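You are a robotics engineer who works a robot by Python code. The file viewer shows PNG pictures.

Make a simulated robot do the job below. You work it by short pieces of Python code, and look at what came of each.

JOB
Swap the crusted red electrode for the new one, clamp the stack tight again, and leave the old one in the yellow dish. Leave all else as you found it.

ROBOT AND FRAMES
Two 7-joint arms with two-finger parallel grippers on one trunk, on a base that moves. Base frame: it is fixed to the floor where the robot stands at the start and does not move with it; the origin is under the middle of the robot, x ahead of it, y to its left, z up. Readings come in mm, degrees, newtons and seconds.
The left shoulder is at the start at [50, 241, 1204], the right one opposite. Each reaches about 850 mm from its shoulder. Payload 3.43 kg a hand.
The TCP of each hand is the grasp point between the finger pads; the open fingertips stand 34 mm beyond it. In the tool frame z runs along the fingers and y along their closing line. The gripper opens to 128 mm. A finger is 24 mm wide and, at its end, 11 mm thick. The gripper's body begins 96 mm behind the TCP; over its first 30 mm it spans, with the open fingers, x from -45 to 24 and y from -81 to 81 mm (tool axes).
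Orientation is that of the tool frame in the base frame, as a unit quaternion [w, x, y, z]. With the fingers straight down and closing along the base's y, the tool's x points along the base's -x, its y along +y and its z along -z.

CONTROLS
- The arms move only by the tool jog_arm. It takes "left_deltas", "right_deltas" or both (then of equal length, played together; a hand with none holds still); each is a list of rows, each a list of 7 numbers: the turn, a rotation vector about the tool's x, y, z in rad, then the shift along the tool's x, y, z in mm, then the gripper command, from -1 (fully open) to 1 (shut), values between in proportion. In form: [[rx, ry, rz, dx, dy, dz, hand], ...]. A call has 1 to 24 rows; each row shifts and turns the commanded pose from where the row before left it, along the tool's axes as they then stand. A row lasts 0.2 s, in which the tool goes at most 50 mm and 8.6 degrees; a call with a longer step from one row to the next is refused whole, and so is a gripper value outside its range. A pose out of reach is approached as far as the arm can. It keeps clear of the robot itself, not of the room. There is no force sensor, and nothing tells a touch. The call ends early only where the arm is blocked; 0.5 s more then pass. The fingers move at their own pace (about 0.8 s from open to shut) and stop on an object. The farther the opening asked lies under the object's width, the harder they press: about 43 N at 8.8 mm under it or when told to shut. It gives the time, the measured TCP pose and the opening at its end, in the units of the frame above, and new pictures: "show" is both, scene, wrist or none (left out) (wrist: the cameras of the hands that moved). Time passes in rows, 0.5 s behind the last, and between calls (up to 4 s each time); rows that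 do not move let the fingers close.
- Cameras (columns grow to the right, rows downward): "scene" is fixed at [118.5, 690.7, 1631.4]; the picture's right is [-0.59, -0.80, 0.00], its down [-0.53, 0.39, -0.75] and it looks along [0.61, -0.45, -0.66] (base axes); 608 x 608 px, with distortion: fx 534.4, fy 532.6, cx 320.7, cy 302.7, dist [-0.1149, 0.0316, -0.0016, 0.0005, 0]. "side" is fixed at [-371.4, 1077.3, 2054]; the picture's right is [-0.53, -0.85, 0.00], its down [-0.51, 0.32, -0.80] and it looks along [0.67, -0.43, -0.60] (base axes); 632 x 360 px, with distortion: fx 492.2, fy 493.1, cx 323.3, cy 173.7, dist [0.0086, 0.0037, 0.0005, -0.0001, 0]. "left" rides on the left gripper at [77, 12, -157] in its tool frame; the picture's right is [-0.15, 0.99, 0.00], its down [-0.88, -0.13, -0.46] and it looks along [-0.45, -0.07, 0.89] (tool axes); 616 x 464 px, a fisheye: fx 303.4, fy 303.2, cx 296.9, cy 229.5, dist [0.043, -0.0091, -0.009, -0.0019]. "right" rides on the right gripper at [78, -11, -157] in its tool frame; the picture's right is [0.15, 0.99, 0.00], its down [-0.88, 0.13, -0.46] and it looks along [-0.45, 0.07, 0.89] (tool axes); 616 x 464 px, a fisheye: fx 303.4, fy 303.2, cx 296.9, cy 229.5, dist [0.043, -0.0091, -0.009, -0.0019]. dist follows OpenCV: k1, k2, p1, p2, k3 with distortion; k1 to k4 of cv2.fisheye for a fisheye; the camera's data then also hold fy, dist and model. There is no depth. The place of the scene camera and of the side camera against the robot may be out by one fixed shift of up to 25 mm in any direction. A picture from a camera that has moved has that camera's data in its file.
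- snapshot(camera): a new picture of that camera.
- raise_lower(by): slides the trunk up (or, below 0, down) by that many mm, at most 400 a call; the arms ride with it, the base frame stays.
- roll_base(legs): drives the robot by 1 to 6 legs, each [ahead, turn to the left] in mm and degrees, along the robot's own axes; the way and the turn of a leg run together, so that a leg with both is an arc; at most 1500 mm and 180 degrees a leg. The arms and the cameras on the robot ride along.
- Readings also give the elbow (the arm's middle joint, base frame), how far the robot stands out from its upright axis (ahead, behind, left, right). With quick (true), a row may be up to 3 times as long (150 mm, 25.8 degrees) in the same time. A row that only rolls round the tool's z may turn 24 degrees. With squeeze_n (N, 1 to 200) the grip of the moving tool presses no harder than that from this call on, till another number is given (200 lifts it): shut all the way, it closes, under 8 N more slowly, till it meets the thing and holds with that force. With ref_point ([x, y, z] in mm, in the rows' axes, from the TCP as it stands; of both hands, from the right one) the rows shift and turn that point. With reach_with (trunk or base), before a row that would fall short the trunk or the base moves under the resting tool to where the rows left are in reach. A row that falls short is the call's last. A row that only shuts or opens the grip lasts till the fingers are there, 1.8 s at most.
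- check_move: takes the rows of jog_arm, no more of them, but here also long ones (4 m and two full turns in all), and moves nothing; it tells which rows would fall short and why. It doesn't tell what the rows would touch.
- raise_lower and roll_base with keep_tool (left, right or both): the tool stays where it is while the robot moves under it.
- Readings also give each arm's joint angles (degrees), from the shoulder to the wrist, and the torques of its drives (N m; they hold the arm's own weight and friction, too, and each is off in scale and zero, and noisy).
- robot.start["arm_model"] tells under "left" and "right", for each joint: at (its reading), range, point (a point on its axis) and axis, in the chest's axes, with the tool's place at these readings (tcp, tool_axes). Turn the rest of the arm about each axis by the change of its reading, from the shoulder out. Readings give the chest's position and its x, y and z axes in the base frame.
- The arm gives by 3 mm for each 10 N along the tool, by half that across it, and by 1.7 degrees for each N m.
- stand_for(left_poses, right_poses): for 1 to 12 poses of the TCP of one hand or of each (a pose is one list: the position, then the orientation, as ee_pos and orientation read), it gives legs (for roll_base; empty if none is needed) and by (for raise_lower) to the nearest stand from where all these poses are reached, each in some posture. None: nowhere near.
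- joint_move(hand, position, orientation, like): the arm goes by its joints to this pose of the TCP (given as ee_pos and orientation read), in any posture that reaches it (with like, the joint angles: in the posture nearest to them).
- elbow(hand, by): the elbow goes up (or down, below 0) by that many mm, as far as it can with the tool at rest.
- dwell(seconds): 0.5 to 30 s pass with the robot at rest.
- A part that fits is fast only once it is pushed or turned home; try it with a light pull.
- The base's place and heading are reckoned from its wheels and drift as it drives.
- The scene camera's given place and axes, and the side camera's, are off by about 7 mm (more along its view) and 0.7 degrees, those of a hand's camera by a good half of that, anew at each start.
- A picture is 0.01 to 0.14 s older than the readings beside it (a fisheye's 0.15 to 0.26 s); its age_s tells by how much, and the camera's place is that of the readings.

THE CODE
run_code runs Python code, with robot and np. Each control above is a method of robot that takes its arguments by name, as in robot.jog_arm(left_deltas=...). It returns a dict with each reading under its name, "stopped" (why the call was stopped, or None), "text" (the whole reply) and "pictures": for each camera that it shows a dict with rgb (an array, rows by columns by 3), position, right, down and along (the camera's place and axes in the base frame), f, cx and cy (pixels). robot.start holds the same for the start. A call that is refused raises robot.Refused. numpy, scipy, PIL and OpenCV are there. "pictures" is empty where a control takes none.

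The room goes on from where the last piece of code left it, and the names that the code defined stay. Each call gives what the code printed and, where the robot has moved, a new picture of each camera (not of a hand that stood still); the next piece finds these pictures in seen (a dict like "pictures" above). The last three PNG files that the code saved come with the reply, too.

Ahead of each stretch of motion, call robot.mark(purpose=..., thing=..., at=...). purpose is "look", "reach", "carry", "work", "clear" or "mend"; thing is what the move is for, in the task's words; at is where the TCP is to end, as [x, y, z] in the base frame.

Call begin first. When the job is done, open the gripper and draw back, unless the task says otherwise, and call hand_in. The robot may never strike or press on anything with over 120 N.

Request:
begin()

```text
The code runs in /workdir/runs/start0.
t: 0.0
left_ee_pos: [245.2, 280.5, 1177.2]
left_orientation: [0.001, -0.001, 1.0, 0.0]
left_width: 128.1
left_joint angles: [8.2, 121.5, 30.7, 131.1, -41.0, 94.4, -130.1]
left_joint torques: [1.81, 6.35, 4.74, -4.43, 0.0, 0.02, -0.06]
left_elbow: [44.0, 500.6, 1377.4]
right_ee_pos: [371.7, 19.3, 1120.0]
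right_orientation: [0.0, 0.001, 1.0, 0.0]
right_width: 128.0
right_joint angles: [110.8, 10.2, -85.1, 95.2, -68.8, 96.3, -92.9]
right_joint torques: [13.43, 1.02, 5.54, -1.78, 0.12, 0.03, -0.03]
right_elbow: [337.8, -278.3, 1317.2]
trunk travel left (down, up): [-375.0, 26.0]
robot x, y, heading: [-1.0, -2.0, -0.0]
stands out: [417.0, 280.0, 573.0, 328.0]
chest position: [0.5, -0.1, 1203.9]
chest axes: [[1.0, 0.0, 0.0], [0.0, 1.0, 0.0], [0.0, 0.0, 1.0]]
at 0 s; pictures: scene, right, left, side
```

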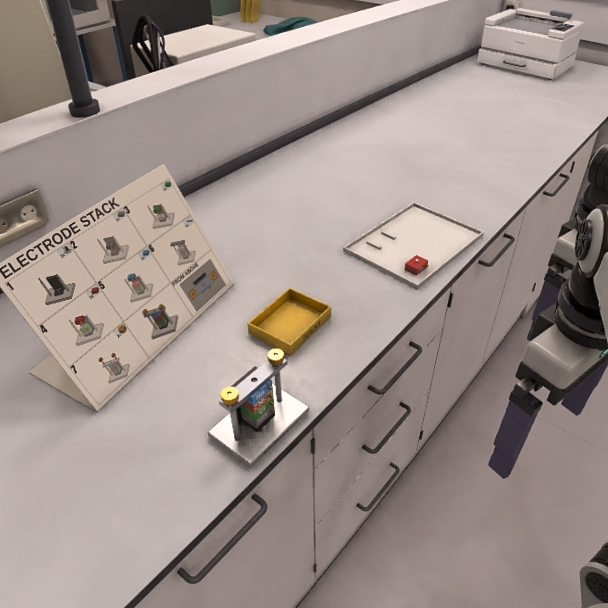

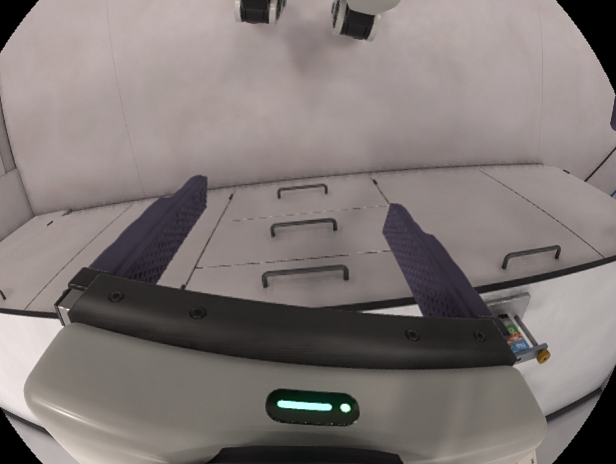

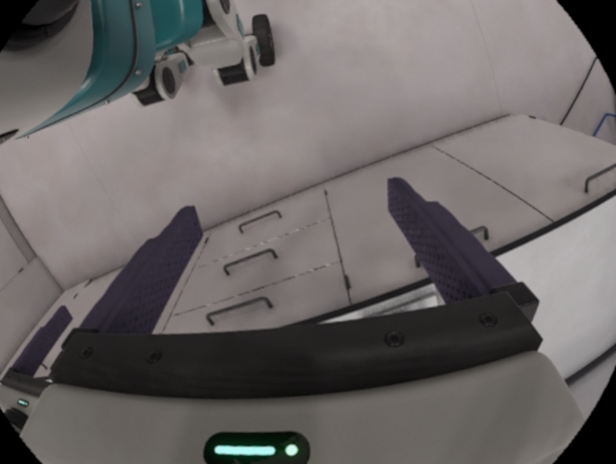

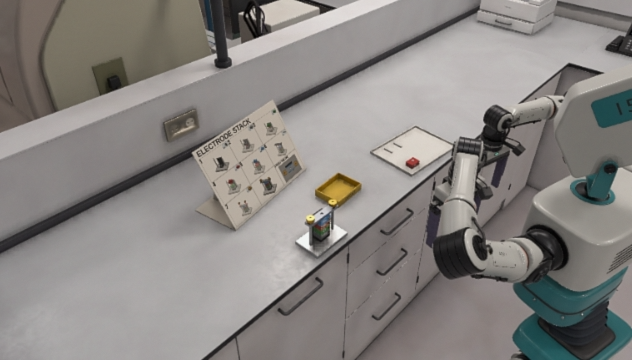

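```python
from PIL import Image
import cv2
print(robot.start.keys())
P=robot.start['pictures']
for k,v in P.items(): print(k,{a:(b if a!='rgb' else b.shape) for a,b in v.items()})
def crop(p,box,s,name):
    im=Image.fromarray(p['rgb'] if isinstance(p,dict) else p).crop(box); im=im.resize((int(im.width*s),int(im.height*s)),Image.BICUBIC); im.save(name)
crop(P['scene'],(0,150,250,420),4,'a.png')
crop(P['scene'],(195,330,325,475),7,'b.png')
crop(P['scene'],(330,190,500,300),6,'c.png')
print(robot.start['arm_model'])
```

```text
dict_keys(['stopped', 'text', 't', 'left_ee_pos', 'left_orientation', 'left_width', 'left_joint angles', 'left_joint torques', 'left_elbow', 'right_ee_pos', 'right_orientation', 'right_width', 'right_joint angles', 'right_joint torques', 'right_elbow', 'trunk travel left (down, up)', 'robot x, y, heading', 'stands out', 'chest position', 'chest axes', 'pictures', 'arm_model'])
scene {'position': array([ 118.5,  690.7, 1631.4]), 'right': array([-0.5942, -0.8043,  0.    ]), 'down': array([-0.5297,  0.3913, -0.7525]), 'along': array([ 0.6053, -0.4472, -0.6586]), 'f': 534.4, 'cx': 320.7, 'cy': 302.7, 'fy': 532.6, 'dist': array([-0.1149,  0.0316, -0.0016,  0.0005,  0.    ]), 'model': 'radial', 'age_s': 0.095, 'rgb': (608, 608, 3)}
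right {'position': array([ 295.3,    7.4, 1275.6]), 'right': array([-1.459e-01,  9.893e-01,  9.000e-04]), 'down': array([0.8802, 0.1294, 0.4566]), 'along': array([ 0.4515,  0.0673, -0.8897]), 'f': 303.4, 'cx': 296.9, 'cy': 229.5, 'fy': 303.2, 'dist': array([ 0.043 , -0.0091, -0.009 , -0.0019]), 'model': 'fisheye', 'age_s': 0.245, 'rgb': (464, 616, 3)}
left {'position': array([ 165.7,  291.9, 1333.8]), 'right': array([ 1.451e-01,  9.894e-01, -3.000e-04]), 'down': array([ 0.8805, -0.129 ,  0.4561]), 'along': array([ 0.4513, -0.0664, -0.8899]), 'f': 303.4, 'cx': 296.9, 'cy': 229.5, 'fy': 303.2, 'dist': array([ 0.043 , -0.0091, -0.009 , -0.0019]), 'model': 'fisheye', 'age_s': 0.189, 'rgb': (464, 616, 3)}
side {'position': array([-371.4, 1077.3, 2054. ]), 'right': array([-0.5342, -0.8454,  0.    ]), 'down': array([-0.5111,  0.3229, -0.7966]), 'along': array([ 0.6734, -0.4255, -0.6046]), 'f': 492.2, 'cx': 323.3, 'cy': 173.7, 'fy': 493.1, 'dist': array([ 0.0086,  0.0037,  0.0005, -0.0001,  0.    ]), 'model': 'radial', 'age_s': 0.111, 'rgb': (360, 632, 3)}
{'left': {'at': [8.17, 121.45, 30.72, 131.13, -40.96, 94.35, -130.11], 'range': [[-66.0, 170.0], [-23.0, 147.0], [-147.0, 147.0], [2.0, 144.0], [-164.0, 164.0], [-115.0, 115.0], [-172.0, 172.0]], 'point': [[50.0, 176.7, 0.0], [50.0, 241.1, 0.0], [43.1, 320.5, 48.0], [42.8, 500.3, 171.2], [113.8, 436.5, 193.7], [245.0, 281.1, 209.4], [245.0, 281.0, 154.4]], 'axis': [[0.0, -1.0, 0.0], [0.9899, 0.0, 0.1421], [0.0742, -0.8531, -0.5165], [0.6098, 0.4486, -0.6534], [-0.6431, 0.7619, -0.0772], [0.7641, 0.6451, 0.0004], [-0.0011, 0.0007, 1.0]], 'slides': [False, False, False, False, False, False, False], 'tcp': [245.2, 280.9, -26.6], 'tool_axes': [[-1.0, -0.0011, -0.0011], [-0.0011, 1.0, -0.0007], [0.0011, -0.0007, -1.0]]}, 'right': {'at':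 [110.76, 10.25, -85.08, 95.2, -68.76, 96.31, -92.94], 'range': [[-66.0, 170.0], [-23.0, 147.0], [-147.0, 147.0], [2.0, 144.0], [-164.0, 164.0], [-115.0, 115.0], [-172.0, 172.0]], 'point': [[50.0, -176.8, 0.0], [50.0, -241.2, 0.0], [135.6, -257.7, 32.4], [338.0, -276.7, 111.0], [361.5, -183.2, 128.8], [372.0, 19.3, 151.5], [372.0, 19.4, 96.5]], 'axis': [[0.0, -1.0, 0.0], [0.3544, 0.0, -0.9351], [0.9202, -0.1779, 0.3488], [-0.3674, -0.0845, 0.9262], [0.0514, 0.9925, 0.1109], [-0.9987, 0.0518, -0.0003], [0.0004, 0.001, -1.0]], 'slides': [False, False, False, False, False, False, False], 'tcp': [372.0, 19.5, -84.5], 'tool_axes': [[-1.0, 0.0004, -0.0003], [0.0004, 1.0, 0.001], [0.0004, 0.001, -1.0]]}}
at 0 s; pictures: a.png, b.png, c.png
```

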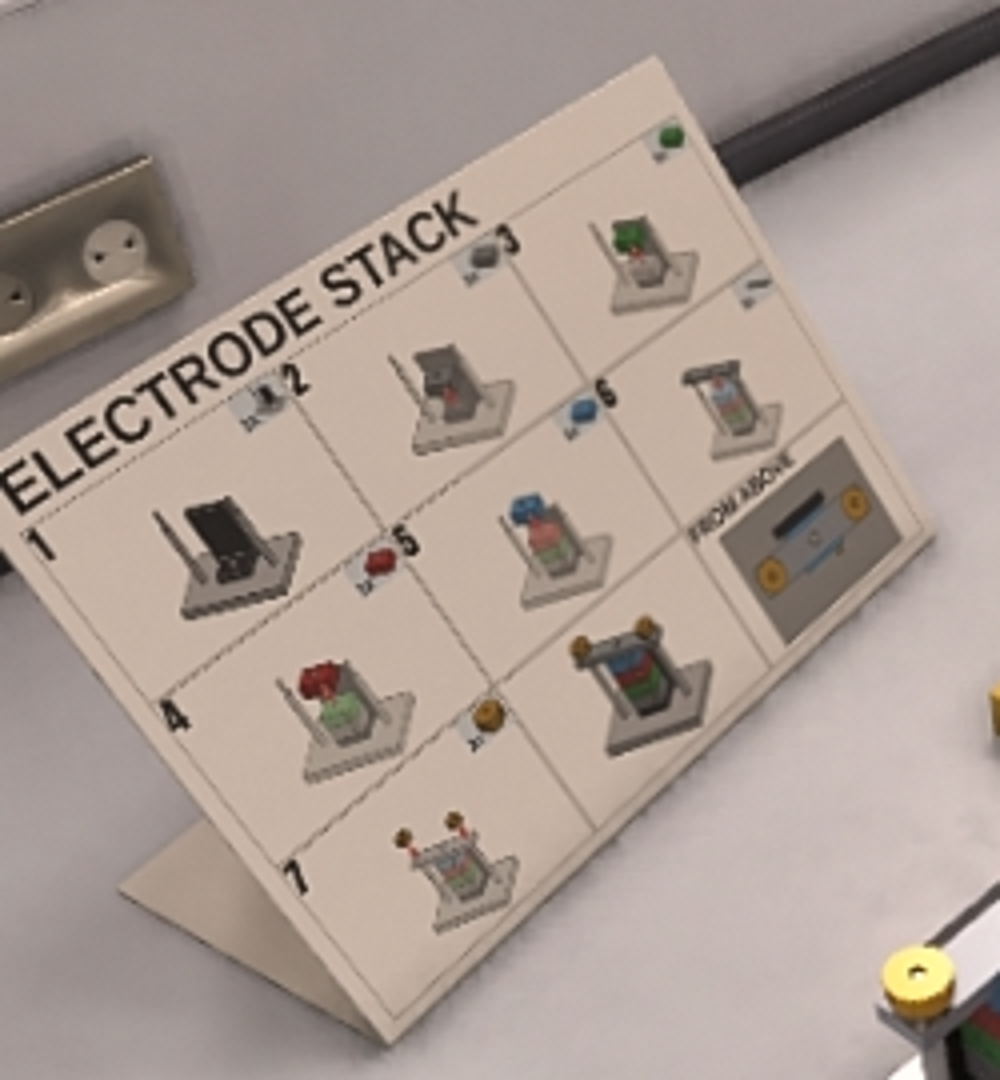

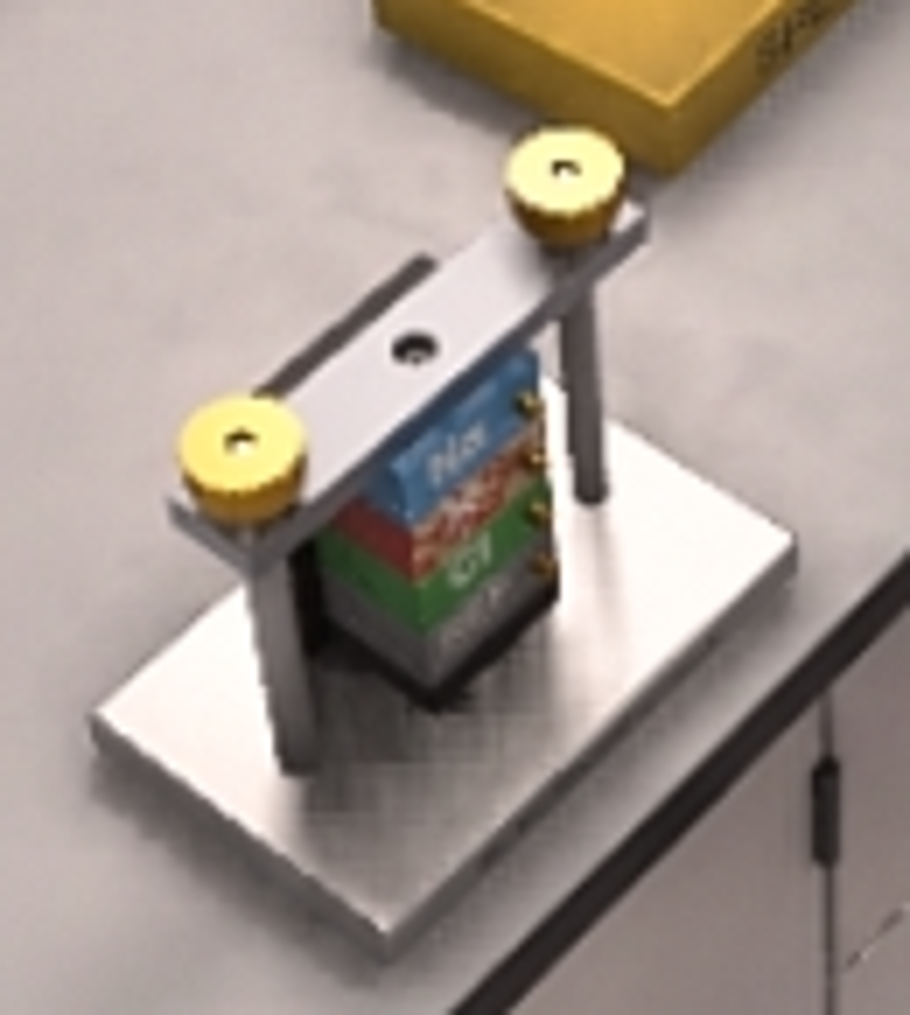

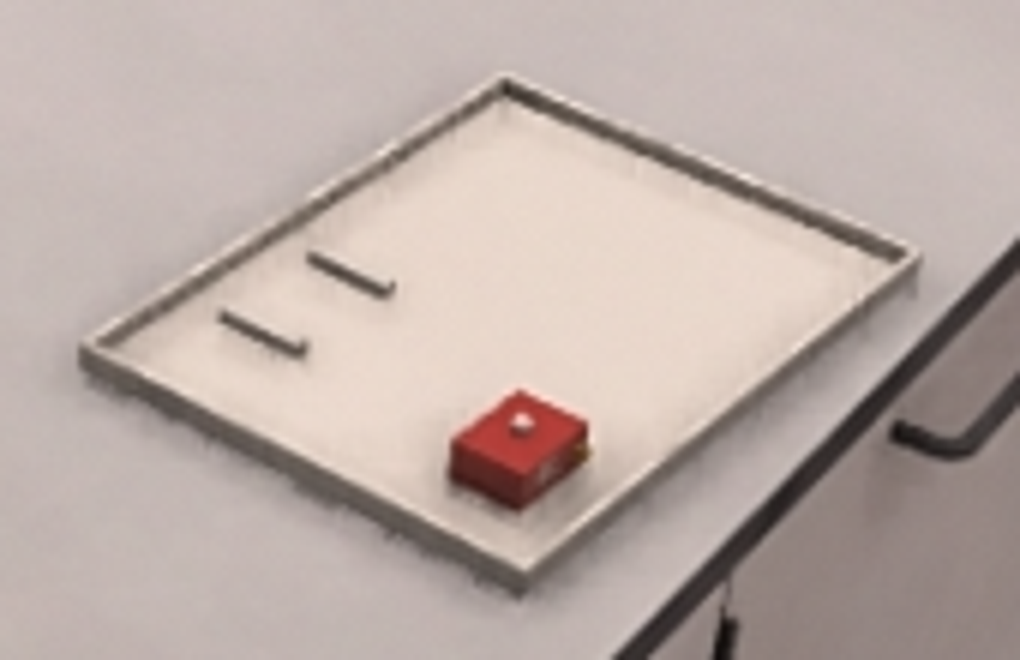

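```python
from scipy.spatial.transform import Rotation as Rot
from scipy.optimize import least_squares
np.set_printoptions(precision=2,suppress=True,linewidth=150)
def K(p): return np.array([[p['f'],0,p['cx']],[0,p['fy'],p['cy']],[0,0,1.]])
def Rc(p):
    R=np.array([p['right'],p['down'],p['along']],float); U,S,V=np.linalg.svd(R); return U@V
def ray(p,uv):
    uv=np.array(uv,float).reshape(1,1,2)
    if p['model']=='fisheye': n=cv2.fisheye.undistortPoints(uv,K(p),np.array(p['dist'],float))
    else: n=cv2.undistortPoints(uv,K(p),np.array(p['dist'],float))
    d=Rc(p).T@np.array([n[0,0,0],n[0,0,1],1.]); return d/np.linalg.norm(d)
def proj(p,X):
    X=np.atleast_2d(np.array(X,float)); c=(X-p['position'])@Rc(p).T
    if p['model']=='fisheye':
        r=np.hypot(c[:,0],c[:,1]); th=np.arctan2(r,c[:,2]); k=p['dist']
        td=th*(1+k[0]*th**2+k[1]*th**4+k[2]*th**6+k[3]*th**8); s=td/np.maximum(r,1e-9)
        return np.c_[p['f']*c[:,0]*s+p['cx'],p['fy']*c[:,1]*s+p['cy']]
    return cv2.projectPoints(c,np.zeros(3),np.zeros(3),K(p),np.array(p['dist'],float))[0][:,0]
def onz(p,uv,z):
    d=ray(p,uv); return p['position']+d*(z-p['position'][2])/d[2]
def tri(obs):
    A=np.zeros((3,3));b=np.zeros(3)
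    for p,uv in obs:
        d=ray(p,uv);M=np.eye(3)-np.outer(d,d);A+=M;b+=M@p['position']
    X=np.linalg.solve(A,b); return X,[np.round(proj(p,X)[0]-uv,1) for p,uv in obs]
def zoom(p,box,s,name,pts=None,grid=10,lines=None):
    rgb=p['rgb'] if isinstance(p,dict) else p
    x0,y0,x1,y1=box
    im=np.array(Image.fromarray(rgb).crop(box).resize(((x1-x0)*s,(y1-y0)*s),Image.BICUBIC))
    f=lambda u,v:(int(round((u-x0+.5)*s)),int(round((v-y0+.5)*s)))
    if grid:
        for u in range((x0//grid+1)*grid,x1,grid):
            a=f(u,y0);cv2.line(im,(a[0],0),(a[0],8),(0,0,255),1)
            if (u//grid)%2==0: cv2.putText(im,str(u),(a[0]-14,22),0,.45,(0,0,255),1)
        for v in range((y0//grid+1)*grid,y1,grid):
            a=f(x0,v);cv2.line(im,(0,a[1]),(8,a[1]),(0,0,255),1)
            if (v//grid)%2==0: cv2.putText(im,str(v),(10,a[1]+5),0,.45,(0,0,255),1)
    if pts is not None:
        for u,v in pts: cv2.drawMarker(im,f(u,v),(255,0,255),cv2.MARKER_CROSS,9,1)
    if lines is not None:
        for L in lines:
            cv2.polylines(im,[np.array([f(u,v) for u,v in L],np.int32)],False,(0,255,255),1)
    Image.fromarray(im).save(name)
zoom(P['right'],(470,280,570,380),9,'a.png')
zoom(P['side'],(280,165,380,265),9,'b.png')
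zoom(P['scene'],(235,275,345,375),9,'c.png')
```

```text
at 0 s; pictures: a.png, b.png, c.png
```

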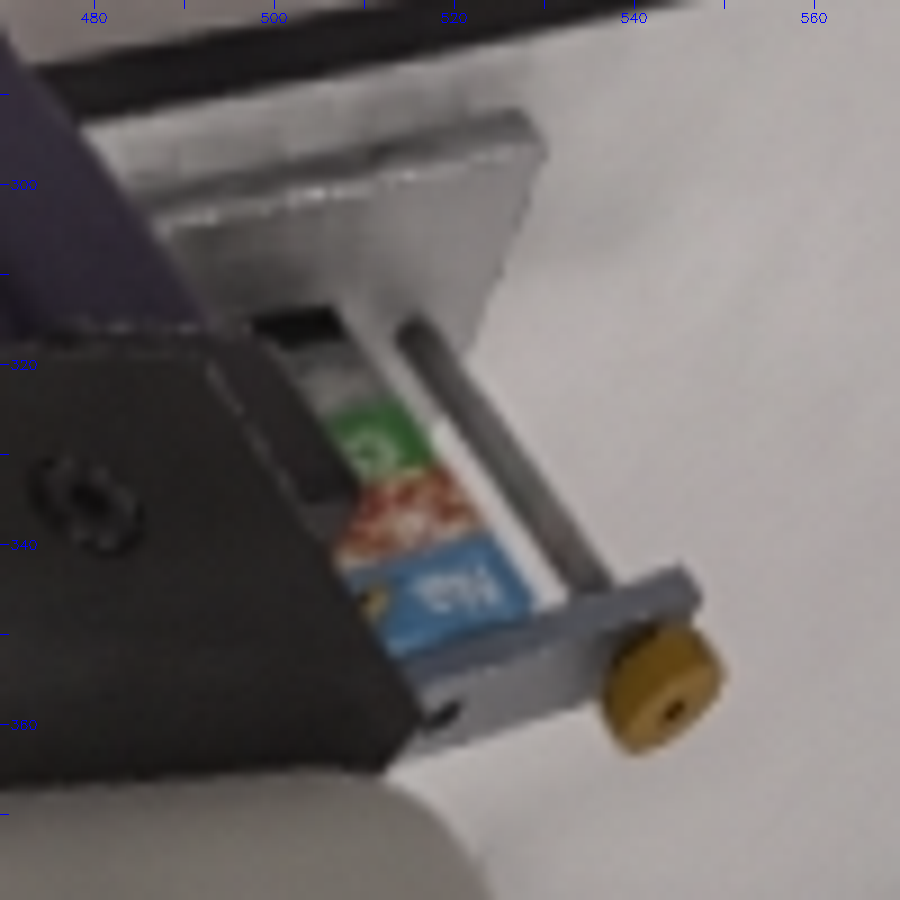

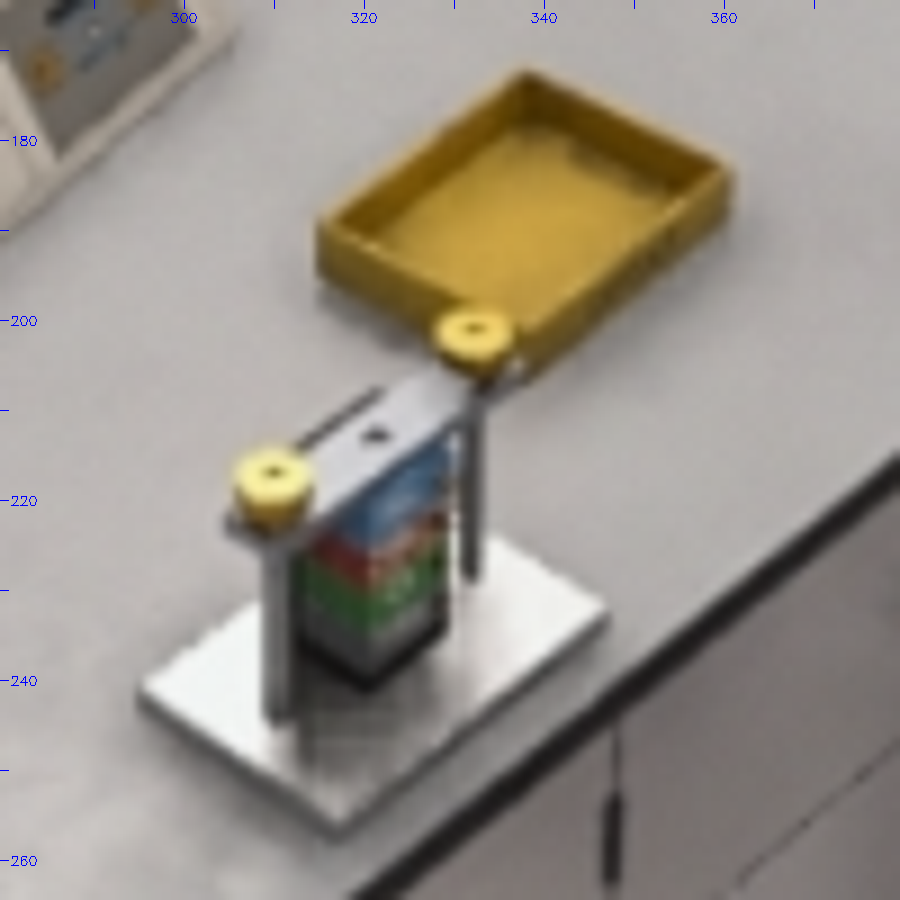

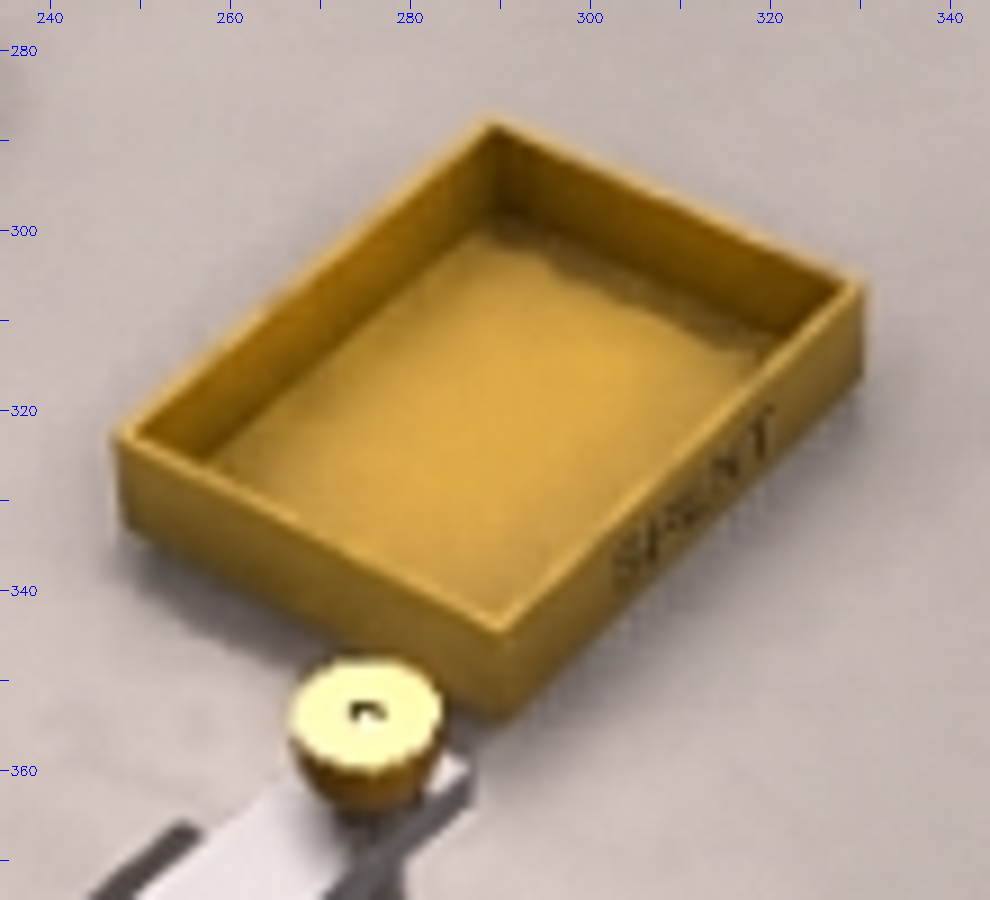

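```python
S,Sd,R0,L0=P['scene'],P['side'],P['right'],P['left']
def b2(x,y): return (195+x/7-.5,330+y/7-.5)
def r2(x,y): return (470+x/9-.5,280+y/9-.5)
def s2(x,y): return (280+x/9-.5,165+y/9-.5)
print('nutL',tri([(S,b2(241,441)),(R0,r2(675,710))]),tri([(S,b2(241,441)),(R0,r2(675,710)),(Sd,s2(273,472))]))
print('hole',tri([(S,b2(414,348)),(R0,r2(440,715))]),tri([(S,b2(414,348)),(R0,r2(440,715)),(Sd,s2(375,435))]))
print('plate corner',tri([(S,b2(387,935)),(R0,r2(545,148))]),tri([(S,b2(387,935)),(R0,r2(545,148)),(Sd,s2(338,825))]))
print('post base',tri([(S,b2(297,762)),(R0,r2(415,330))]))
```

```text
nutL (array([ 605.7 ,  501.39, 1024.13]), [array([-1.6, -5.2]), array([ 0.9, -4.3])]) (array([ 608.21,  503.73, 1023.36]), [array([-3.8, -5.2]), array([ 0.7, -3.8]), array([1.1, 0.4])])
hole (array([ 620.55,  451.64, 1005.82]), [array([-1.5, -4.8]), array([ 0.9, -4.3])]) (array([ 622.89,  453.53, 1005.2 ]), [array([-3.3, -4.9]), array([ 0.8, -3.7]), array([0.9, 0.4])])
plate corner (array([553.75, 510.23, 906.19]), [array([-1.9, -4. ]), array([ 0.6, -3.4])]) (array([555.24, 512.39, 904.22]), [array([-3.5, -3.3]), array([ 0.4, -3.4]), array([ 0.7, -0.3])])
post base (array([605.74, 502.89, 906.37]), [array([-1.7, -4.1]), array([ 0.6, -3.4])])
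at 0 s; pictures: none, as the robot has not moved
```

```python
def c2(x,y): return (330+x/6-.5,190+y/6-.5)
def d2(x,y): return (235+x/9-.5,275+y/9-.5)
for n,uv,z in [('nutL',b2(241,441),1020),('nutR',b2(566,169),1020),('hole',b2(414,348),1003),
 ('pl FL',b2(387,935),906),('pl FR',b2(795,540),906),('pl BL',b2(92,715),906),('postL',b2(297,762),906),('postR',b2(591,495),906),
 ('dish',d2(115,435),920),('dish',d2(492,118),920),('dish',d2(866,283),920),('dish',d2(500,632),920),
 ('tray',c2(80,347),905),('tray',c2(505,73),905),('tray',c2(922,257),905),('tray',c2(525,572),905),
 ('red',c2(450,441),916),('red',c2(521,391),916),('red',c2(588,422),916),('red',c2(520,474),916),('nip',c2(522,422),920),
 ('rest',c2(222,317),903),('rest',c2(303,352),903),('rest',c2(310,258),903),('rest',c2(391,293),903),
 ('card',(97,410),897),('card',(233,285),897),('card',(30,372),897),('edge',(130,603),897),('edge',(600,122),897)]:
    print(n,onz(S,uv,z))
```

```text
nutL [ 598.98  502.97 1020.  ]
nutR [ 624.7   405.19 1020.  ]
hole [ 612.95  453.81 1003.  ]
pl FL [545.9  511.55 906.  ]
pl FR [582.27 374.66 906.  ]
pl BL [636.91 536.97 906.  ]
postL [597.51 504.57 906.  ]
postR [623.05 406.86 906.  ]
dish [809.1  357.82 920.  ]
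dish [850.11 232.13 920.  ]
dish [752.38 197.38 920.  ]
dish [710.5  324.07 920.  ]
tray [914.34  38.22 905.  ]
tray [ 968.19 -244.19  905.  ]
tray [ 760.46 -281.33  905.  ]
tray [709.94  -4.14 905.  ]
red [773.39 -25.37 916.  ]
red [780.55 -69.08 916.  ]
red [751.3 -75.6 916. ]
red [743.29 -32.28 916.  ]
nip [762.42 -51.29 920.  ]
rest [899.32 -21.82 903.  ]
rest [862.12 -31.89 903.  ]
rest [910.36 -78.1  903.  ]
rest [872.06 -87.67 903.  ]
card [795.59 672.23 897.  ]
card [954.02 310.75 897.  ]
card [957.5  748.59 897.  ]
edge [459.4 749.5 897. ]
edge [  994.51 -1222.97   897.  ]
at 0 s; pictures: none, as the robot has not moved
```

```python
AM=robot.start['arm_model']
def fk(q,side='right'):
    m=AM[side]; R=np.eye(3); t=np.zeros(3); pts=[]
    for i in range(7):
        a=np.array(m['axis'][i]);a=a/np.linalg.norm(a);p=np.array(m['point'][i])
        pts.append(R@p+t)
        Ri=Rot.from_rotvec(a*np.radians(q[i]-m['at'][i])).as_matrix()
        t=R@(p-Ri@p)+t; R=R@Ri
    return R@np.array(m['tcp'])+t, R@np.array(m['tool_axes']).T, pts
def Rdown(yaw,tilt=0):  # yaw: heading (deg) of the tool's -x ; tilt>0: fingers lean forward
    return Rot.from_euler('z',yaw,degrees=True).as_matrix()@Rot.from_euler('y',-tilt,degrees=True).as_matrix()@np.diag([-1.,1,-1])
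def quat(R):
    q=Rot.from_matrix(R).as_quat(); return [q[3],q[0],q[1],q[2]]
def q2R(q): return Rot.from_quat([q[1],q[2],q[3],q[0]]).as_matrix()
def ik(p,R,q0,side='right'):
    rg=np.array(AM[side]['range'])
    def f(q):
        a,b,_=fk(q,side); return np.r_[a-p,Rot.from_matrix(b@R.T).as_rotvec()*300,(q-q0)*.003]
    s=least_squares(f,np.clip(q0,rg[:,0]+1,rg[:,1]-1),bounds=(rg[:,0],rg[:,1])); return s.x,np.linalg.norm(s.fun[:6])
T={'nutL':(602,503,1045),'nutR':(628,405,1045),'nutLup':(602,503,1110),'red':(615,454,995),'dish':(780,278,945),'new':(762,-51,938),'rest':(886,-55,940),'park':(800,-150,935)}
for (ox,oy,h) in [(180,176,45),(200,190,40),(222,225,30)]:
    Rb=Rot.from_euler('z',h,degrees=True).as_matrix()
    print(ox,oy,h)
    for n,p in T.items():
        pc=Rb.T@(np.array(p)-[ox,oy,1204]); q,e=ik(pc,Rb.T@Rdown(15),np.array(AM['right']['at']))
        print('  ',n,pc.round(),q.round(),round(e,1),'elbow',fk(q)[2][3].round())
print(robot.stand_for(right_poses=[list(p)+quat(Rdown(15)) for p in T.values()]))
zoom(S,(470,250,608,490),4,'a.png')
zoom(Sd,(400,90,632,360),4,'b.png')
```

```text
180 176 45
   nutL [ 530.  -67. -159.] [102.  16. -95.  72. -78.  92. -94.] 0.0 elbow [ 347. -306.   63.]
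   nutR [ 479. -155. -159.] [104.  35. -95.  94. -79.  92. -91.] 0.0 elbow [ 309. -402.   61.]
   nutLup [530. -67. -94.] [108.  14. -92.  67. -75.  98. -96.] 0.0 elbow [ 341. -296.   93.]
   red [ 504. -111. -209.] [ 99.  26. -98.  86. -82.  87. -91.] 0.0 elbow [ 335. -359.   41.]
   dish [ 496. -352. -259.] [  95.   58. -101.   90.  -87.   83. -118.] 0.0 elbow [ 233. -492.   12.]
   new [ 251. -572. -266.] [  94.  112.  -98.  109.  -93.   86. -153.] 0.0 elbow [ -47. -536.   -9.]
   rest [ 336. -663. -264.] [  95.   92. -100.   74.  -89.   85. -168.] 0.0 elbow [  58. -552.   -3.]
   park [ 208. -669. -269.] [  89.  114.  -95.   92.  -90.   83. -172.] 4.1 elbow [ -58. -532.    1.]
200 190 40
   nutL [ 509.  -19. -159.] [103.  10. -95.  72. -77.  91. -93.] 0.0 elbow [ 352. -275.   66.]
   nutR [ 466. -110. -159.] [104.  29. -94.  95. -78.  92. -90.] 0.0 elbow [ 323. -375.   65.]
   nutLup [509. -19. -94.] [108.   8. -92.  67. -74.  98. -95.] 0.0 elbow [ 345. -266.   96.]
   red [ 488.  -65. -209.] [ 99.  20. -97.  86. -81.  86. -90.] 0.0 elbow [ 345. -329.   43.]
   dish [ 501. -305. -259.] [  95.   52. -101.   91.  -87.   83. -117.] 0.0 elbow [ 255. -474.   14.]
   new [ 276. -546. -266.] [  94.  108.  -98.  111.  -93.   86. -152.] 0.0 elbow [ -24. -543.   -8.]
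   rest [ 368. -629. -264.] [  95.   88. -101.   77.  -89.   85. -166.] 0.0 elbow [  79. -551.   -1.]
   park [ 241. -646. -269.] [  89.  110.  -95.   93.  -90.   84. -172.] 0.4 elbow [ -38. -539.   -0.]
222 225 30
   nutL [ 468.   51. -159.] [103.   1. -94.  72. -77.  91. -94.] 0.0 elbow [ 353. -227.   69.]
   nutR [ 442.  -47. -159.] [104.  20. -93.  94. -77.  91. -91.] 0.0 elbow [ 340. -330.   69.]
   nutLup [468.  51. -94.] [109.  -0. -90.  68. -73.  97. -96.] 0.0 elbow [ 344. -220.   99.]
   red [ 455.    2. -209.] [ 99.  11. -97.  86. -81.  86. -91.] 0.0 elbow [ 355. -281.   46.]
   dish [ 510. -233. -259.] [  94.   43. -101.   90.  -87.   82. -118.] 0.0 elbow [ 291. -436.   15.]
   new [ 330. -509. -266.] [  95.   97. -100.  109.  -92.   85. -153.] 0.0 elbow [  33. -551.   -5.]
   rest [ 435. -574. -264.] [  95.   77. -101.   74.  -87.   84. -168.] 0.0 elbow [ 138. -539.    3.]
   park [ 313. -614. -269.] [  86.   99.  -93.   92.  -90.   83. -172.] 4.2 elbow [  21. -550.    1.]
{'stopped': None, 'text': 'legs: [[0.0, 45.0], [424.3, 0.0], [0.0, -30.0]]\nby: 0.0', 'legs': [[0.0, 45.0], [424.3, 0.0], [0.0, -30.0]], 'by': 0.0, 'pictures': {}}
at 0 s; pictures: scene, side, a.png, b.png
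```

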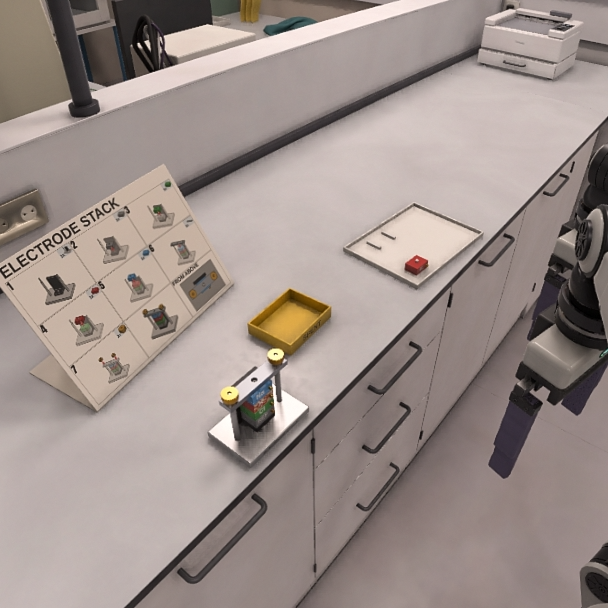

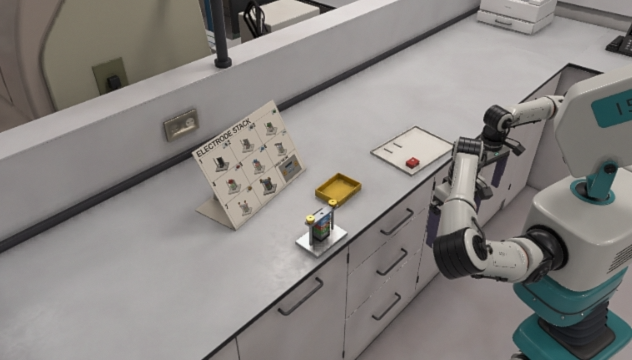

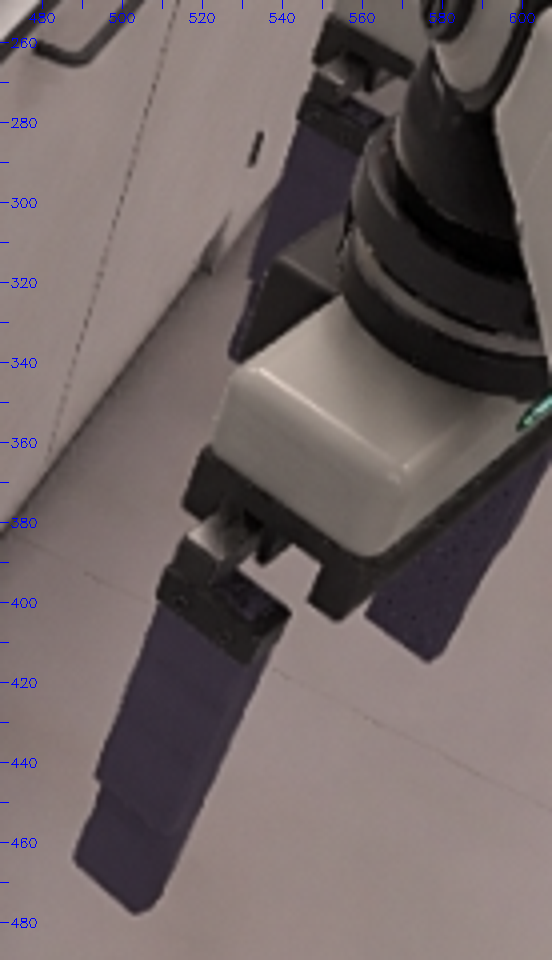

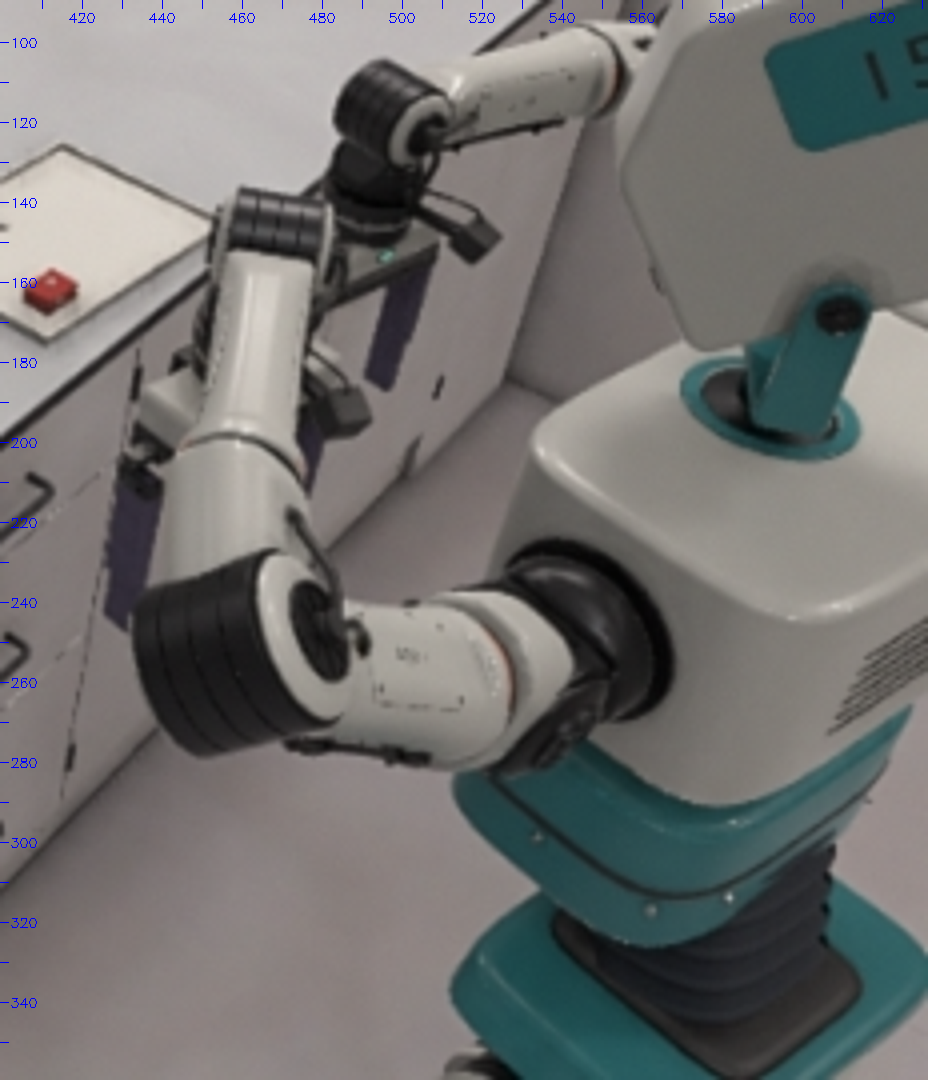

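```python
for uv in [(236,20),(282,22),(335,35),(377,38)]: print('R wheel',onz(R0,uv,60))
for uv in [(140,103),(170,95),(220,82),(255,78),(262,66),(262,15)]: print('L wheel',onz(L0,uv,60))
zoom(R0,(60,160,240,300),6,'a.png')
zoom(R0,(360,180,540,340),6,'b.png')
zoom(L0,(0,0,320,150),3,'c.png',grid=20)
```

```text
R wheel [  68.79 -256.49   60.  ]
R wheel [ 60.17 -82.33  60.  ]
R wheel [ 79.54 121.12  60.  ]
R wheel [ 56.11 281.64  60.  ]
L wheel [  97.83 -390.91   60.  ]
L wheel [ 101.22 -241.25   60.  ]
L wheel [ 98.73 -14.81  60.  ]
L wheel [111.3  129.69  60.  ]
L wheel [ 67.85 165.57  60.  ]
L wheel [-141.4   198.64   60.  ]
at 0 s; pictures: a.png, b.png, c.png
```

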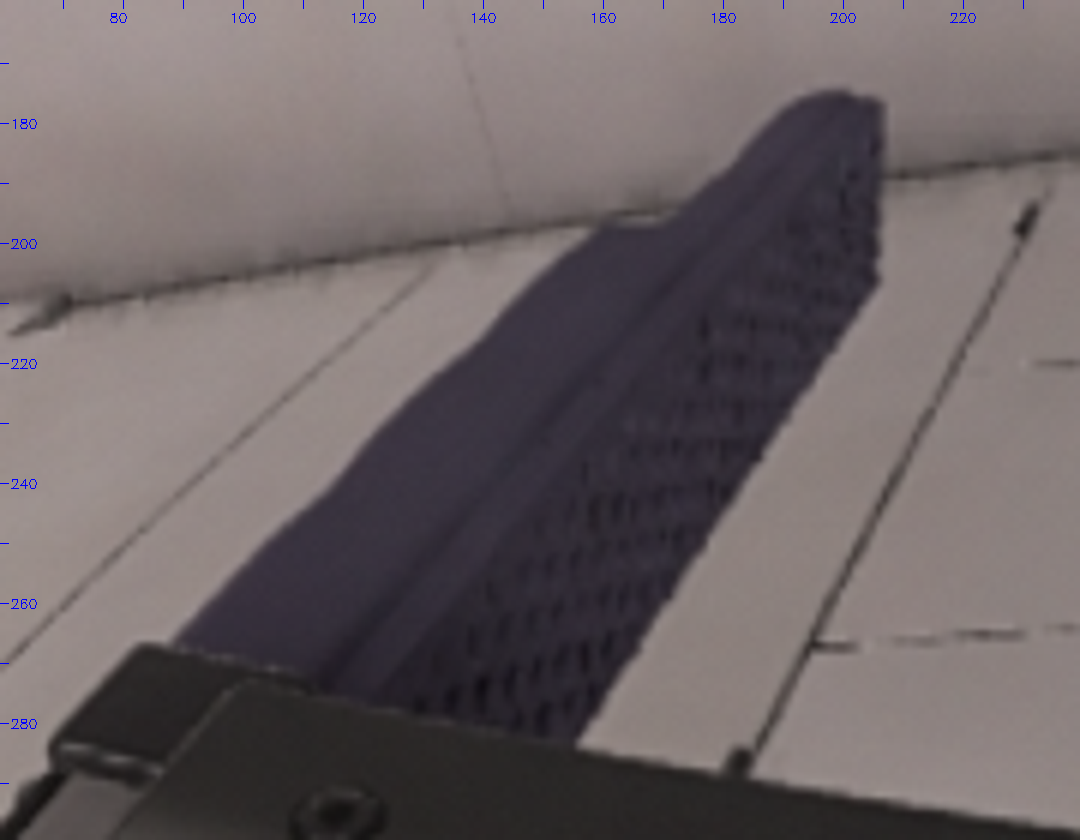

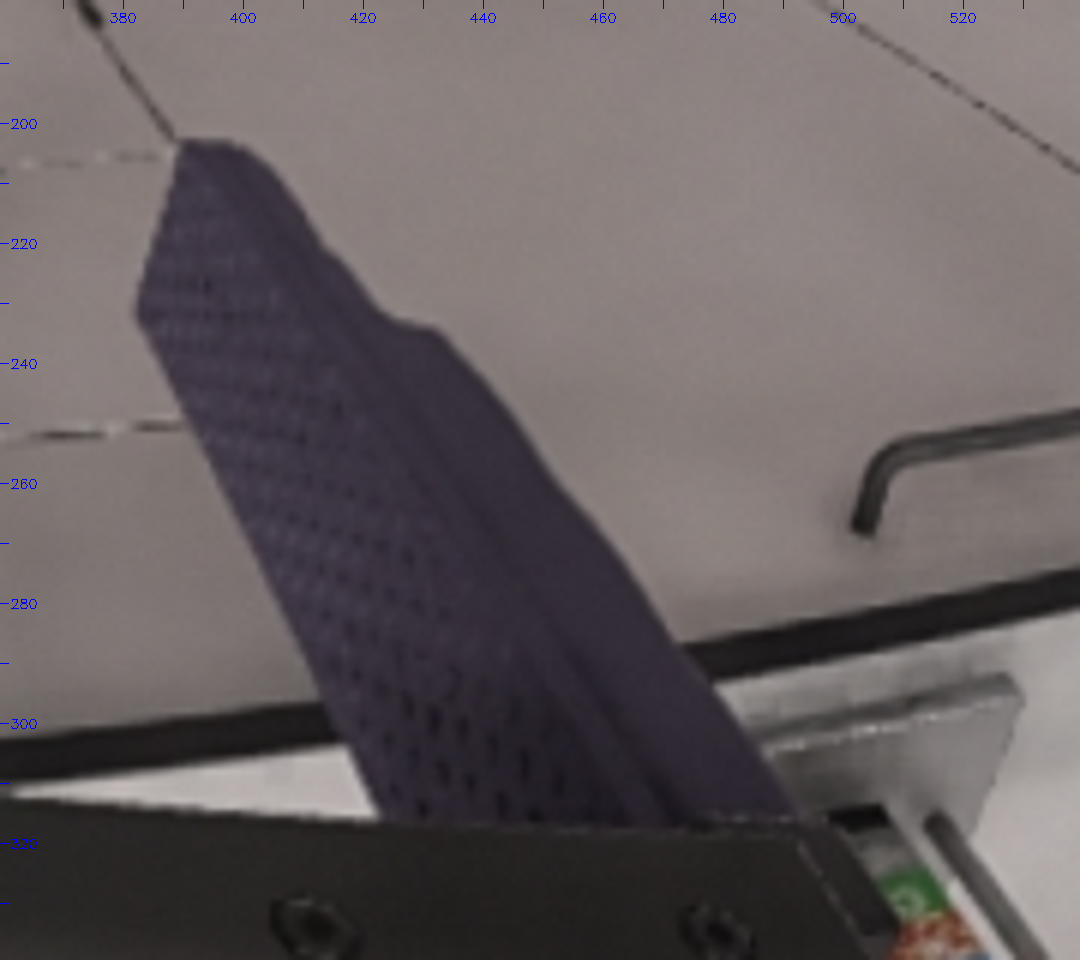

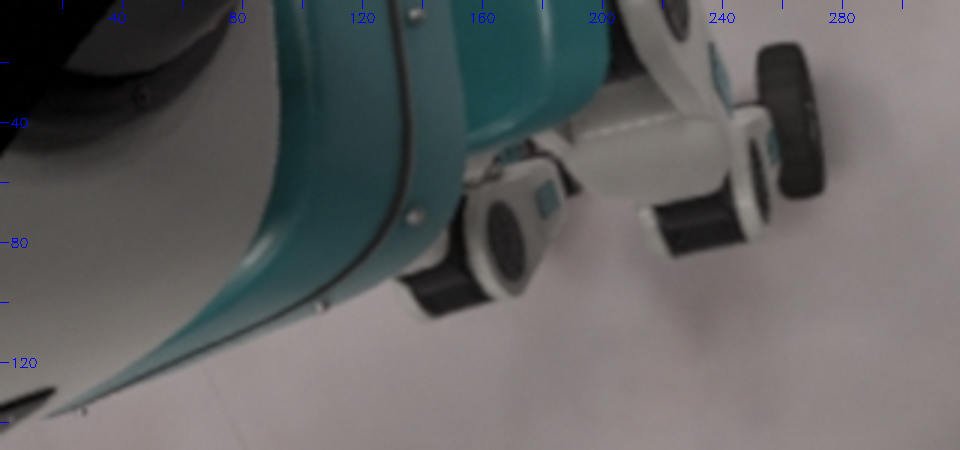

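```python
st=robot.start
def tool(r,side='right'): return np.array(r[side+'_ee_pos'],float),q2R(r[side+'_orientation'])
p0,Rt0=tool(st)
camT=dict(R0); camT['position']=Rt0.T@(R0['position']-p0)
for k in ['right','down','along']: camT[k]=Rt0.T@R0[k]
print({k:camT[k] for k in ['position','right','down','along']})
def onplane(p,uv,ax,val):
    d=ray(p,uv); return p['position']+d*(val-p['position'][ax])/d[ax]
for uv in [(389.5,203),(401,204),(413,220),(423,232),(432,234.5),(445,248),(460,268),(475,290),(493,315),(206.5,176),(195,175.5),(182,187),(170,196),(160,197),(135,219),(112,243),(89,266)]:
    print(uv,onplane(camT,uv,0,12))
print(proj(camT,[(12,64,34),(-12,64,34),(12,-64,34),(-12,-64,34)]))
```

```text
{'position': array([  76.38,  -12.05, -155.6 ]), 'right': array([ 0.15,  0.99, -0.  ]), 'down': array([-0.88,  0.13, -0.46]), 'along': array([-0.45,  0.07,  0.89])}
(389.5, 203) [12.   60.58 28.34]
(401, 204) [12.   69.74 30.21]
(413, 220) [12.   69.34  4.57]
(423, 232) [ 12.    69.98 -11.06]
(432, 234.5) [ 12.    75.26 -12.66]
(445, 248) [ 12.    77.   -27.41]
(460, 268) [ 12.    76.71 -46.46]
(475, 290) [ 12.    75.92 -63.88]
(493, 315) [ 12.    76.15 -80.38]
(206.5, 176) [ 12.   -62.06  30.82]
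(195, 175.5) [ 12.   -69.49  29.2 ]
(182, 187) [ 12.   -70.3    6.28]
(170, 196) [ 12.   -71.9   -8.88]
(160, 197) [ 12.   -76.63 -11.82]
(135, 219) [ 12.   -77.59 -39.77]
(112, 243) [ 12.   -77.16 -62.07]
(89, 266) [ 12.   -77.65 -79.02]
[[391.81 200.64]
 [382.82 231.14]
 [205.   174.26]
 [204.07 207.09]]
at 0 s; pictures: none, as the robot has not moved
```

```python
robot.mark(purpose="reach",thing="the electrode stack",at=[489,448,1120])
r=robot.roll_base(legs=[[40,42],[255,0]])
print(r['text'])
```

```text
t: 4.1
left_ee_pos: [223.0, 555.2, 1177.0]
left_orientation: [0.0, -0.357, 0.934, 0.0]
left_width: 128.1
left_joint angles: [8.2, 121.5, 30.8, 131.1, -40.9, 94.4, -130.1]
left_joint torques: [1.83, 5.76, 4.55, -4.36, 0.01, 0.01, -0.06]
left_elbow: [-73.1, 587.8, 1377.7]
right_ee_pos: [491.2, 444.6, 1118.3]
right_orientation: [0.0, -0.356, 0.934, 0.001]
right_width: 128.0
right_joint angles: [110.7, 10.2, -85.1, 95.2, -68.8, 96.3, -93.0]
right_joint torques: [13.75, 1.68, 5.72, -2.11, 0.15, 0.0, -0.09]
right_elbow: [663.8, 198.8, 1316.2]
trunk travel left (down, up): [-375.0, 26.0]
robot x, y, heading: [227.3, 181.6, 41.6]
stands out: [417.0, 280.0, 573.0, 328.0]
chest position: [226.6, 182.1, 1204.1]
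chest axes: [[0.7472, 0.6646, -0.0003], [-0.6646, 0.7472, 0.0], [0.0003, 0.0002, 1.0]]
at 4 s; pictures: scene, right, left, side
```

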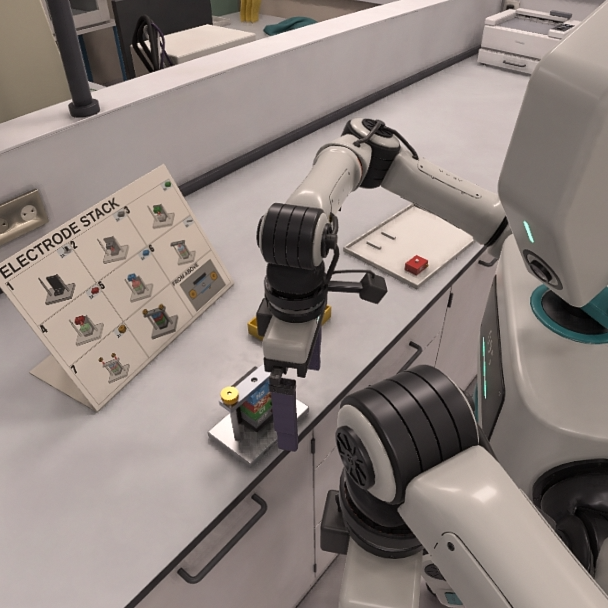

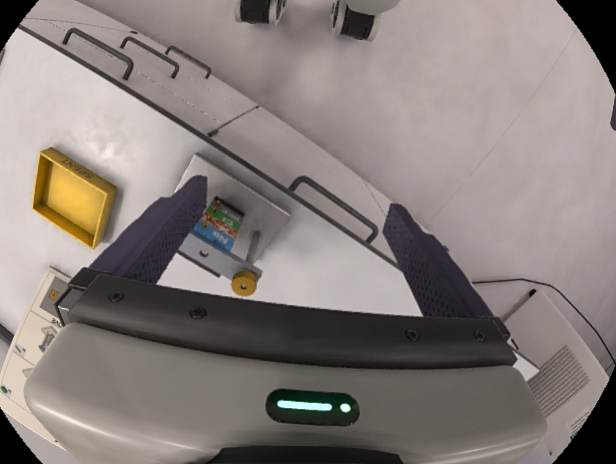

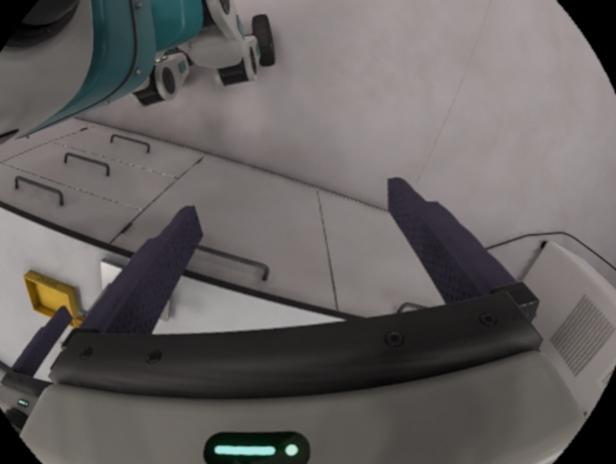

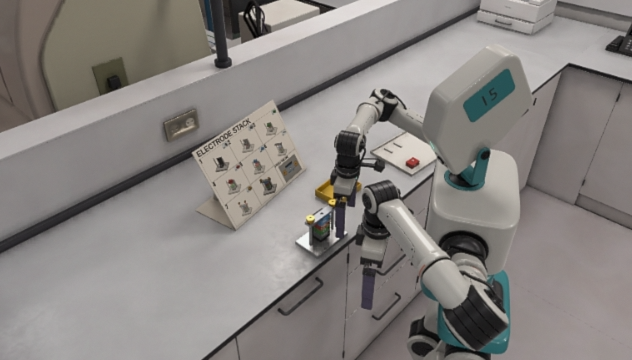

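```python
LOG=[]
def snap(r,cam='right',tag=''):
    s=robot.snapshot(camera=cam); p=s['pictures'][cam]
    p['tcp'],p['Rt']=tool(s if 'right_ee_pos' in s else r); p['tag']=tag; p['w']=(s if 'right_width' in s else r)['right_width']
    if cam=='right': LOG.append(p)
    return p
s=robot.snapshot(camera='right'); print(s.keys()); print(s['text'])
A=snap(r,tag='stand')
print(A['tcp'],A['Rt'].T@(A['position']-A['tcp']),[A['Rt'].T@A[k] for k in ['right','down','along']])
zoom(A,(165,145,305,305),7,'a.png')
zoom(A,(20,135,140,260),7,'b.png')
```

```text
dict_keys(['stopped', 'text', 'taken', 'pictures'])
taken
[ 491.2  444.6 1118.3] [  76.19  -12.99 -157.48] [array([0.15, 0.99, 0.  ]), array([-0.88,  0.13, -0.45]), array([-0.45,  0.07,  0.89])]
at 4 s; pictures: a.png, b.png
```

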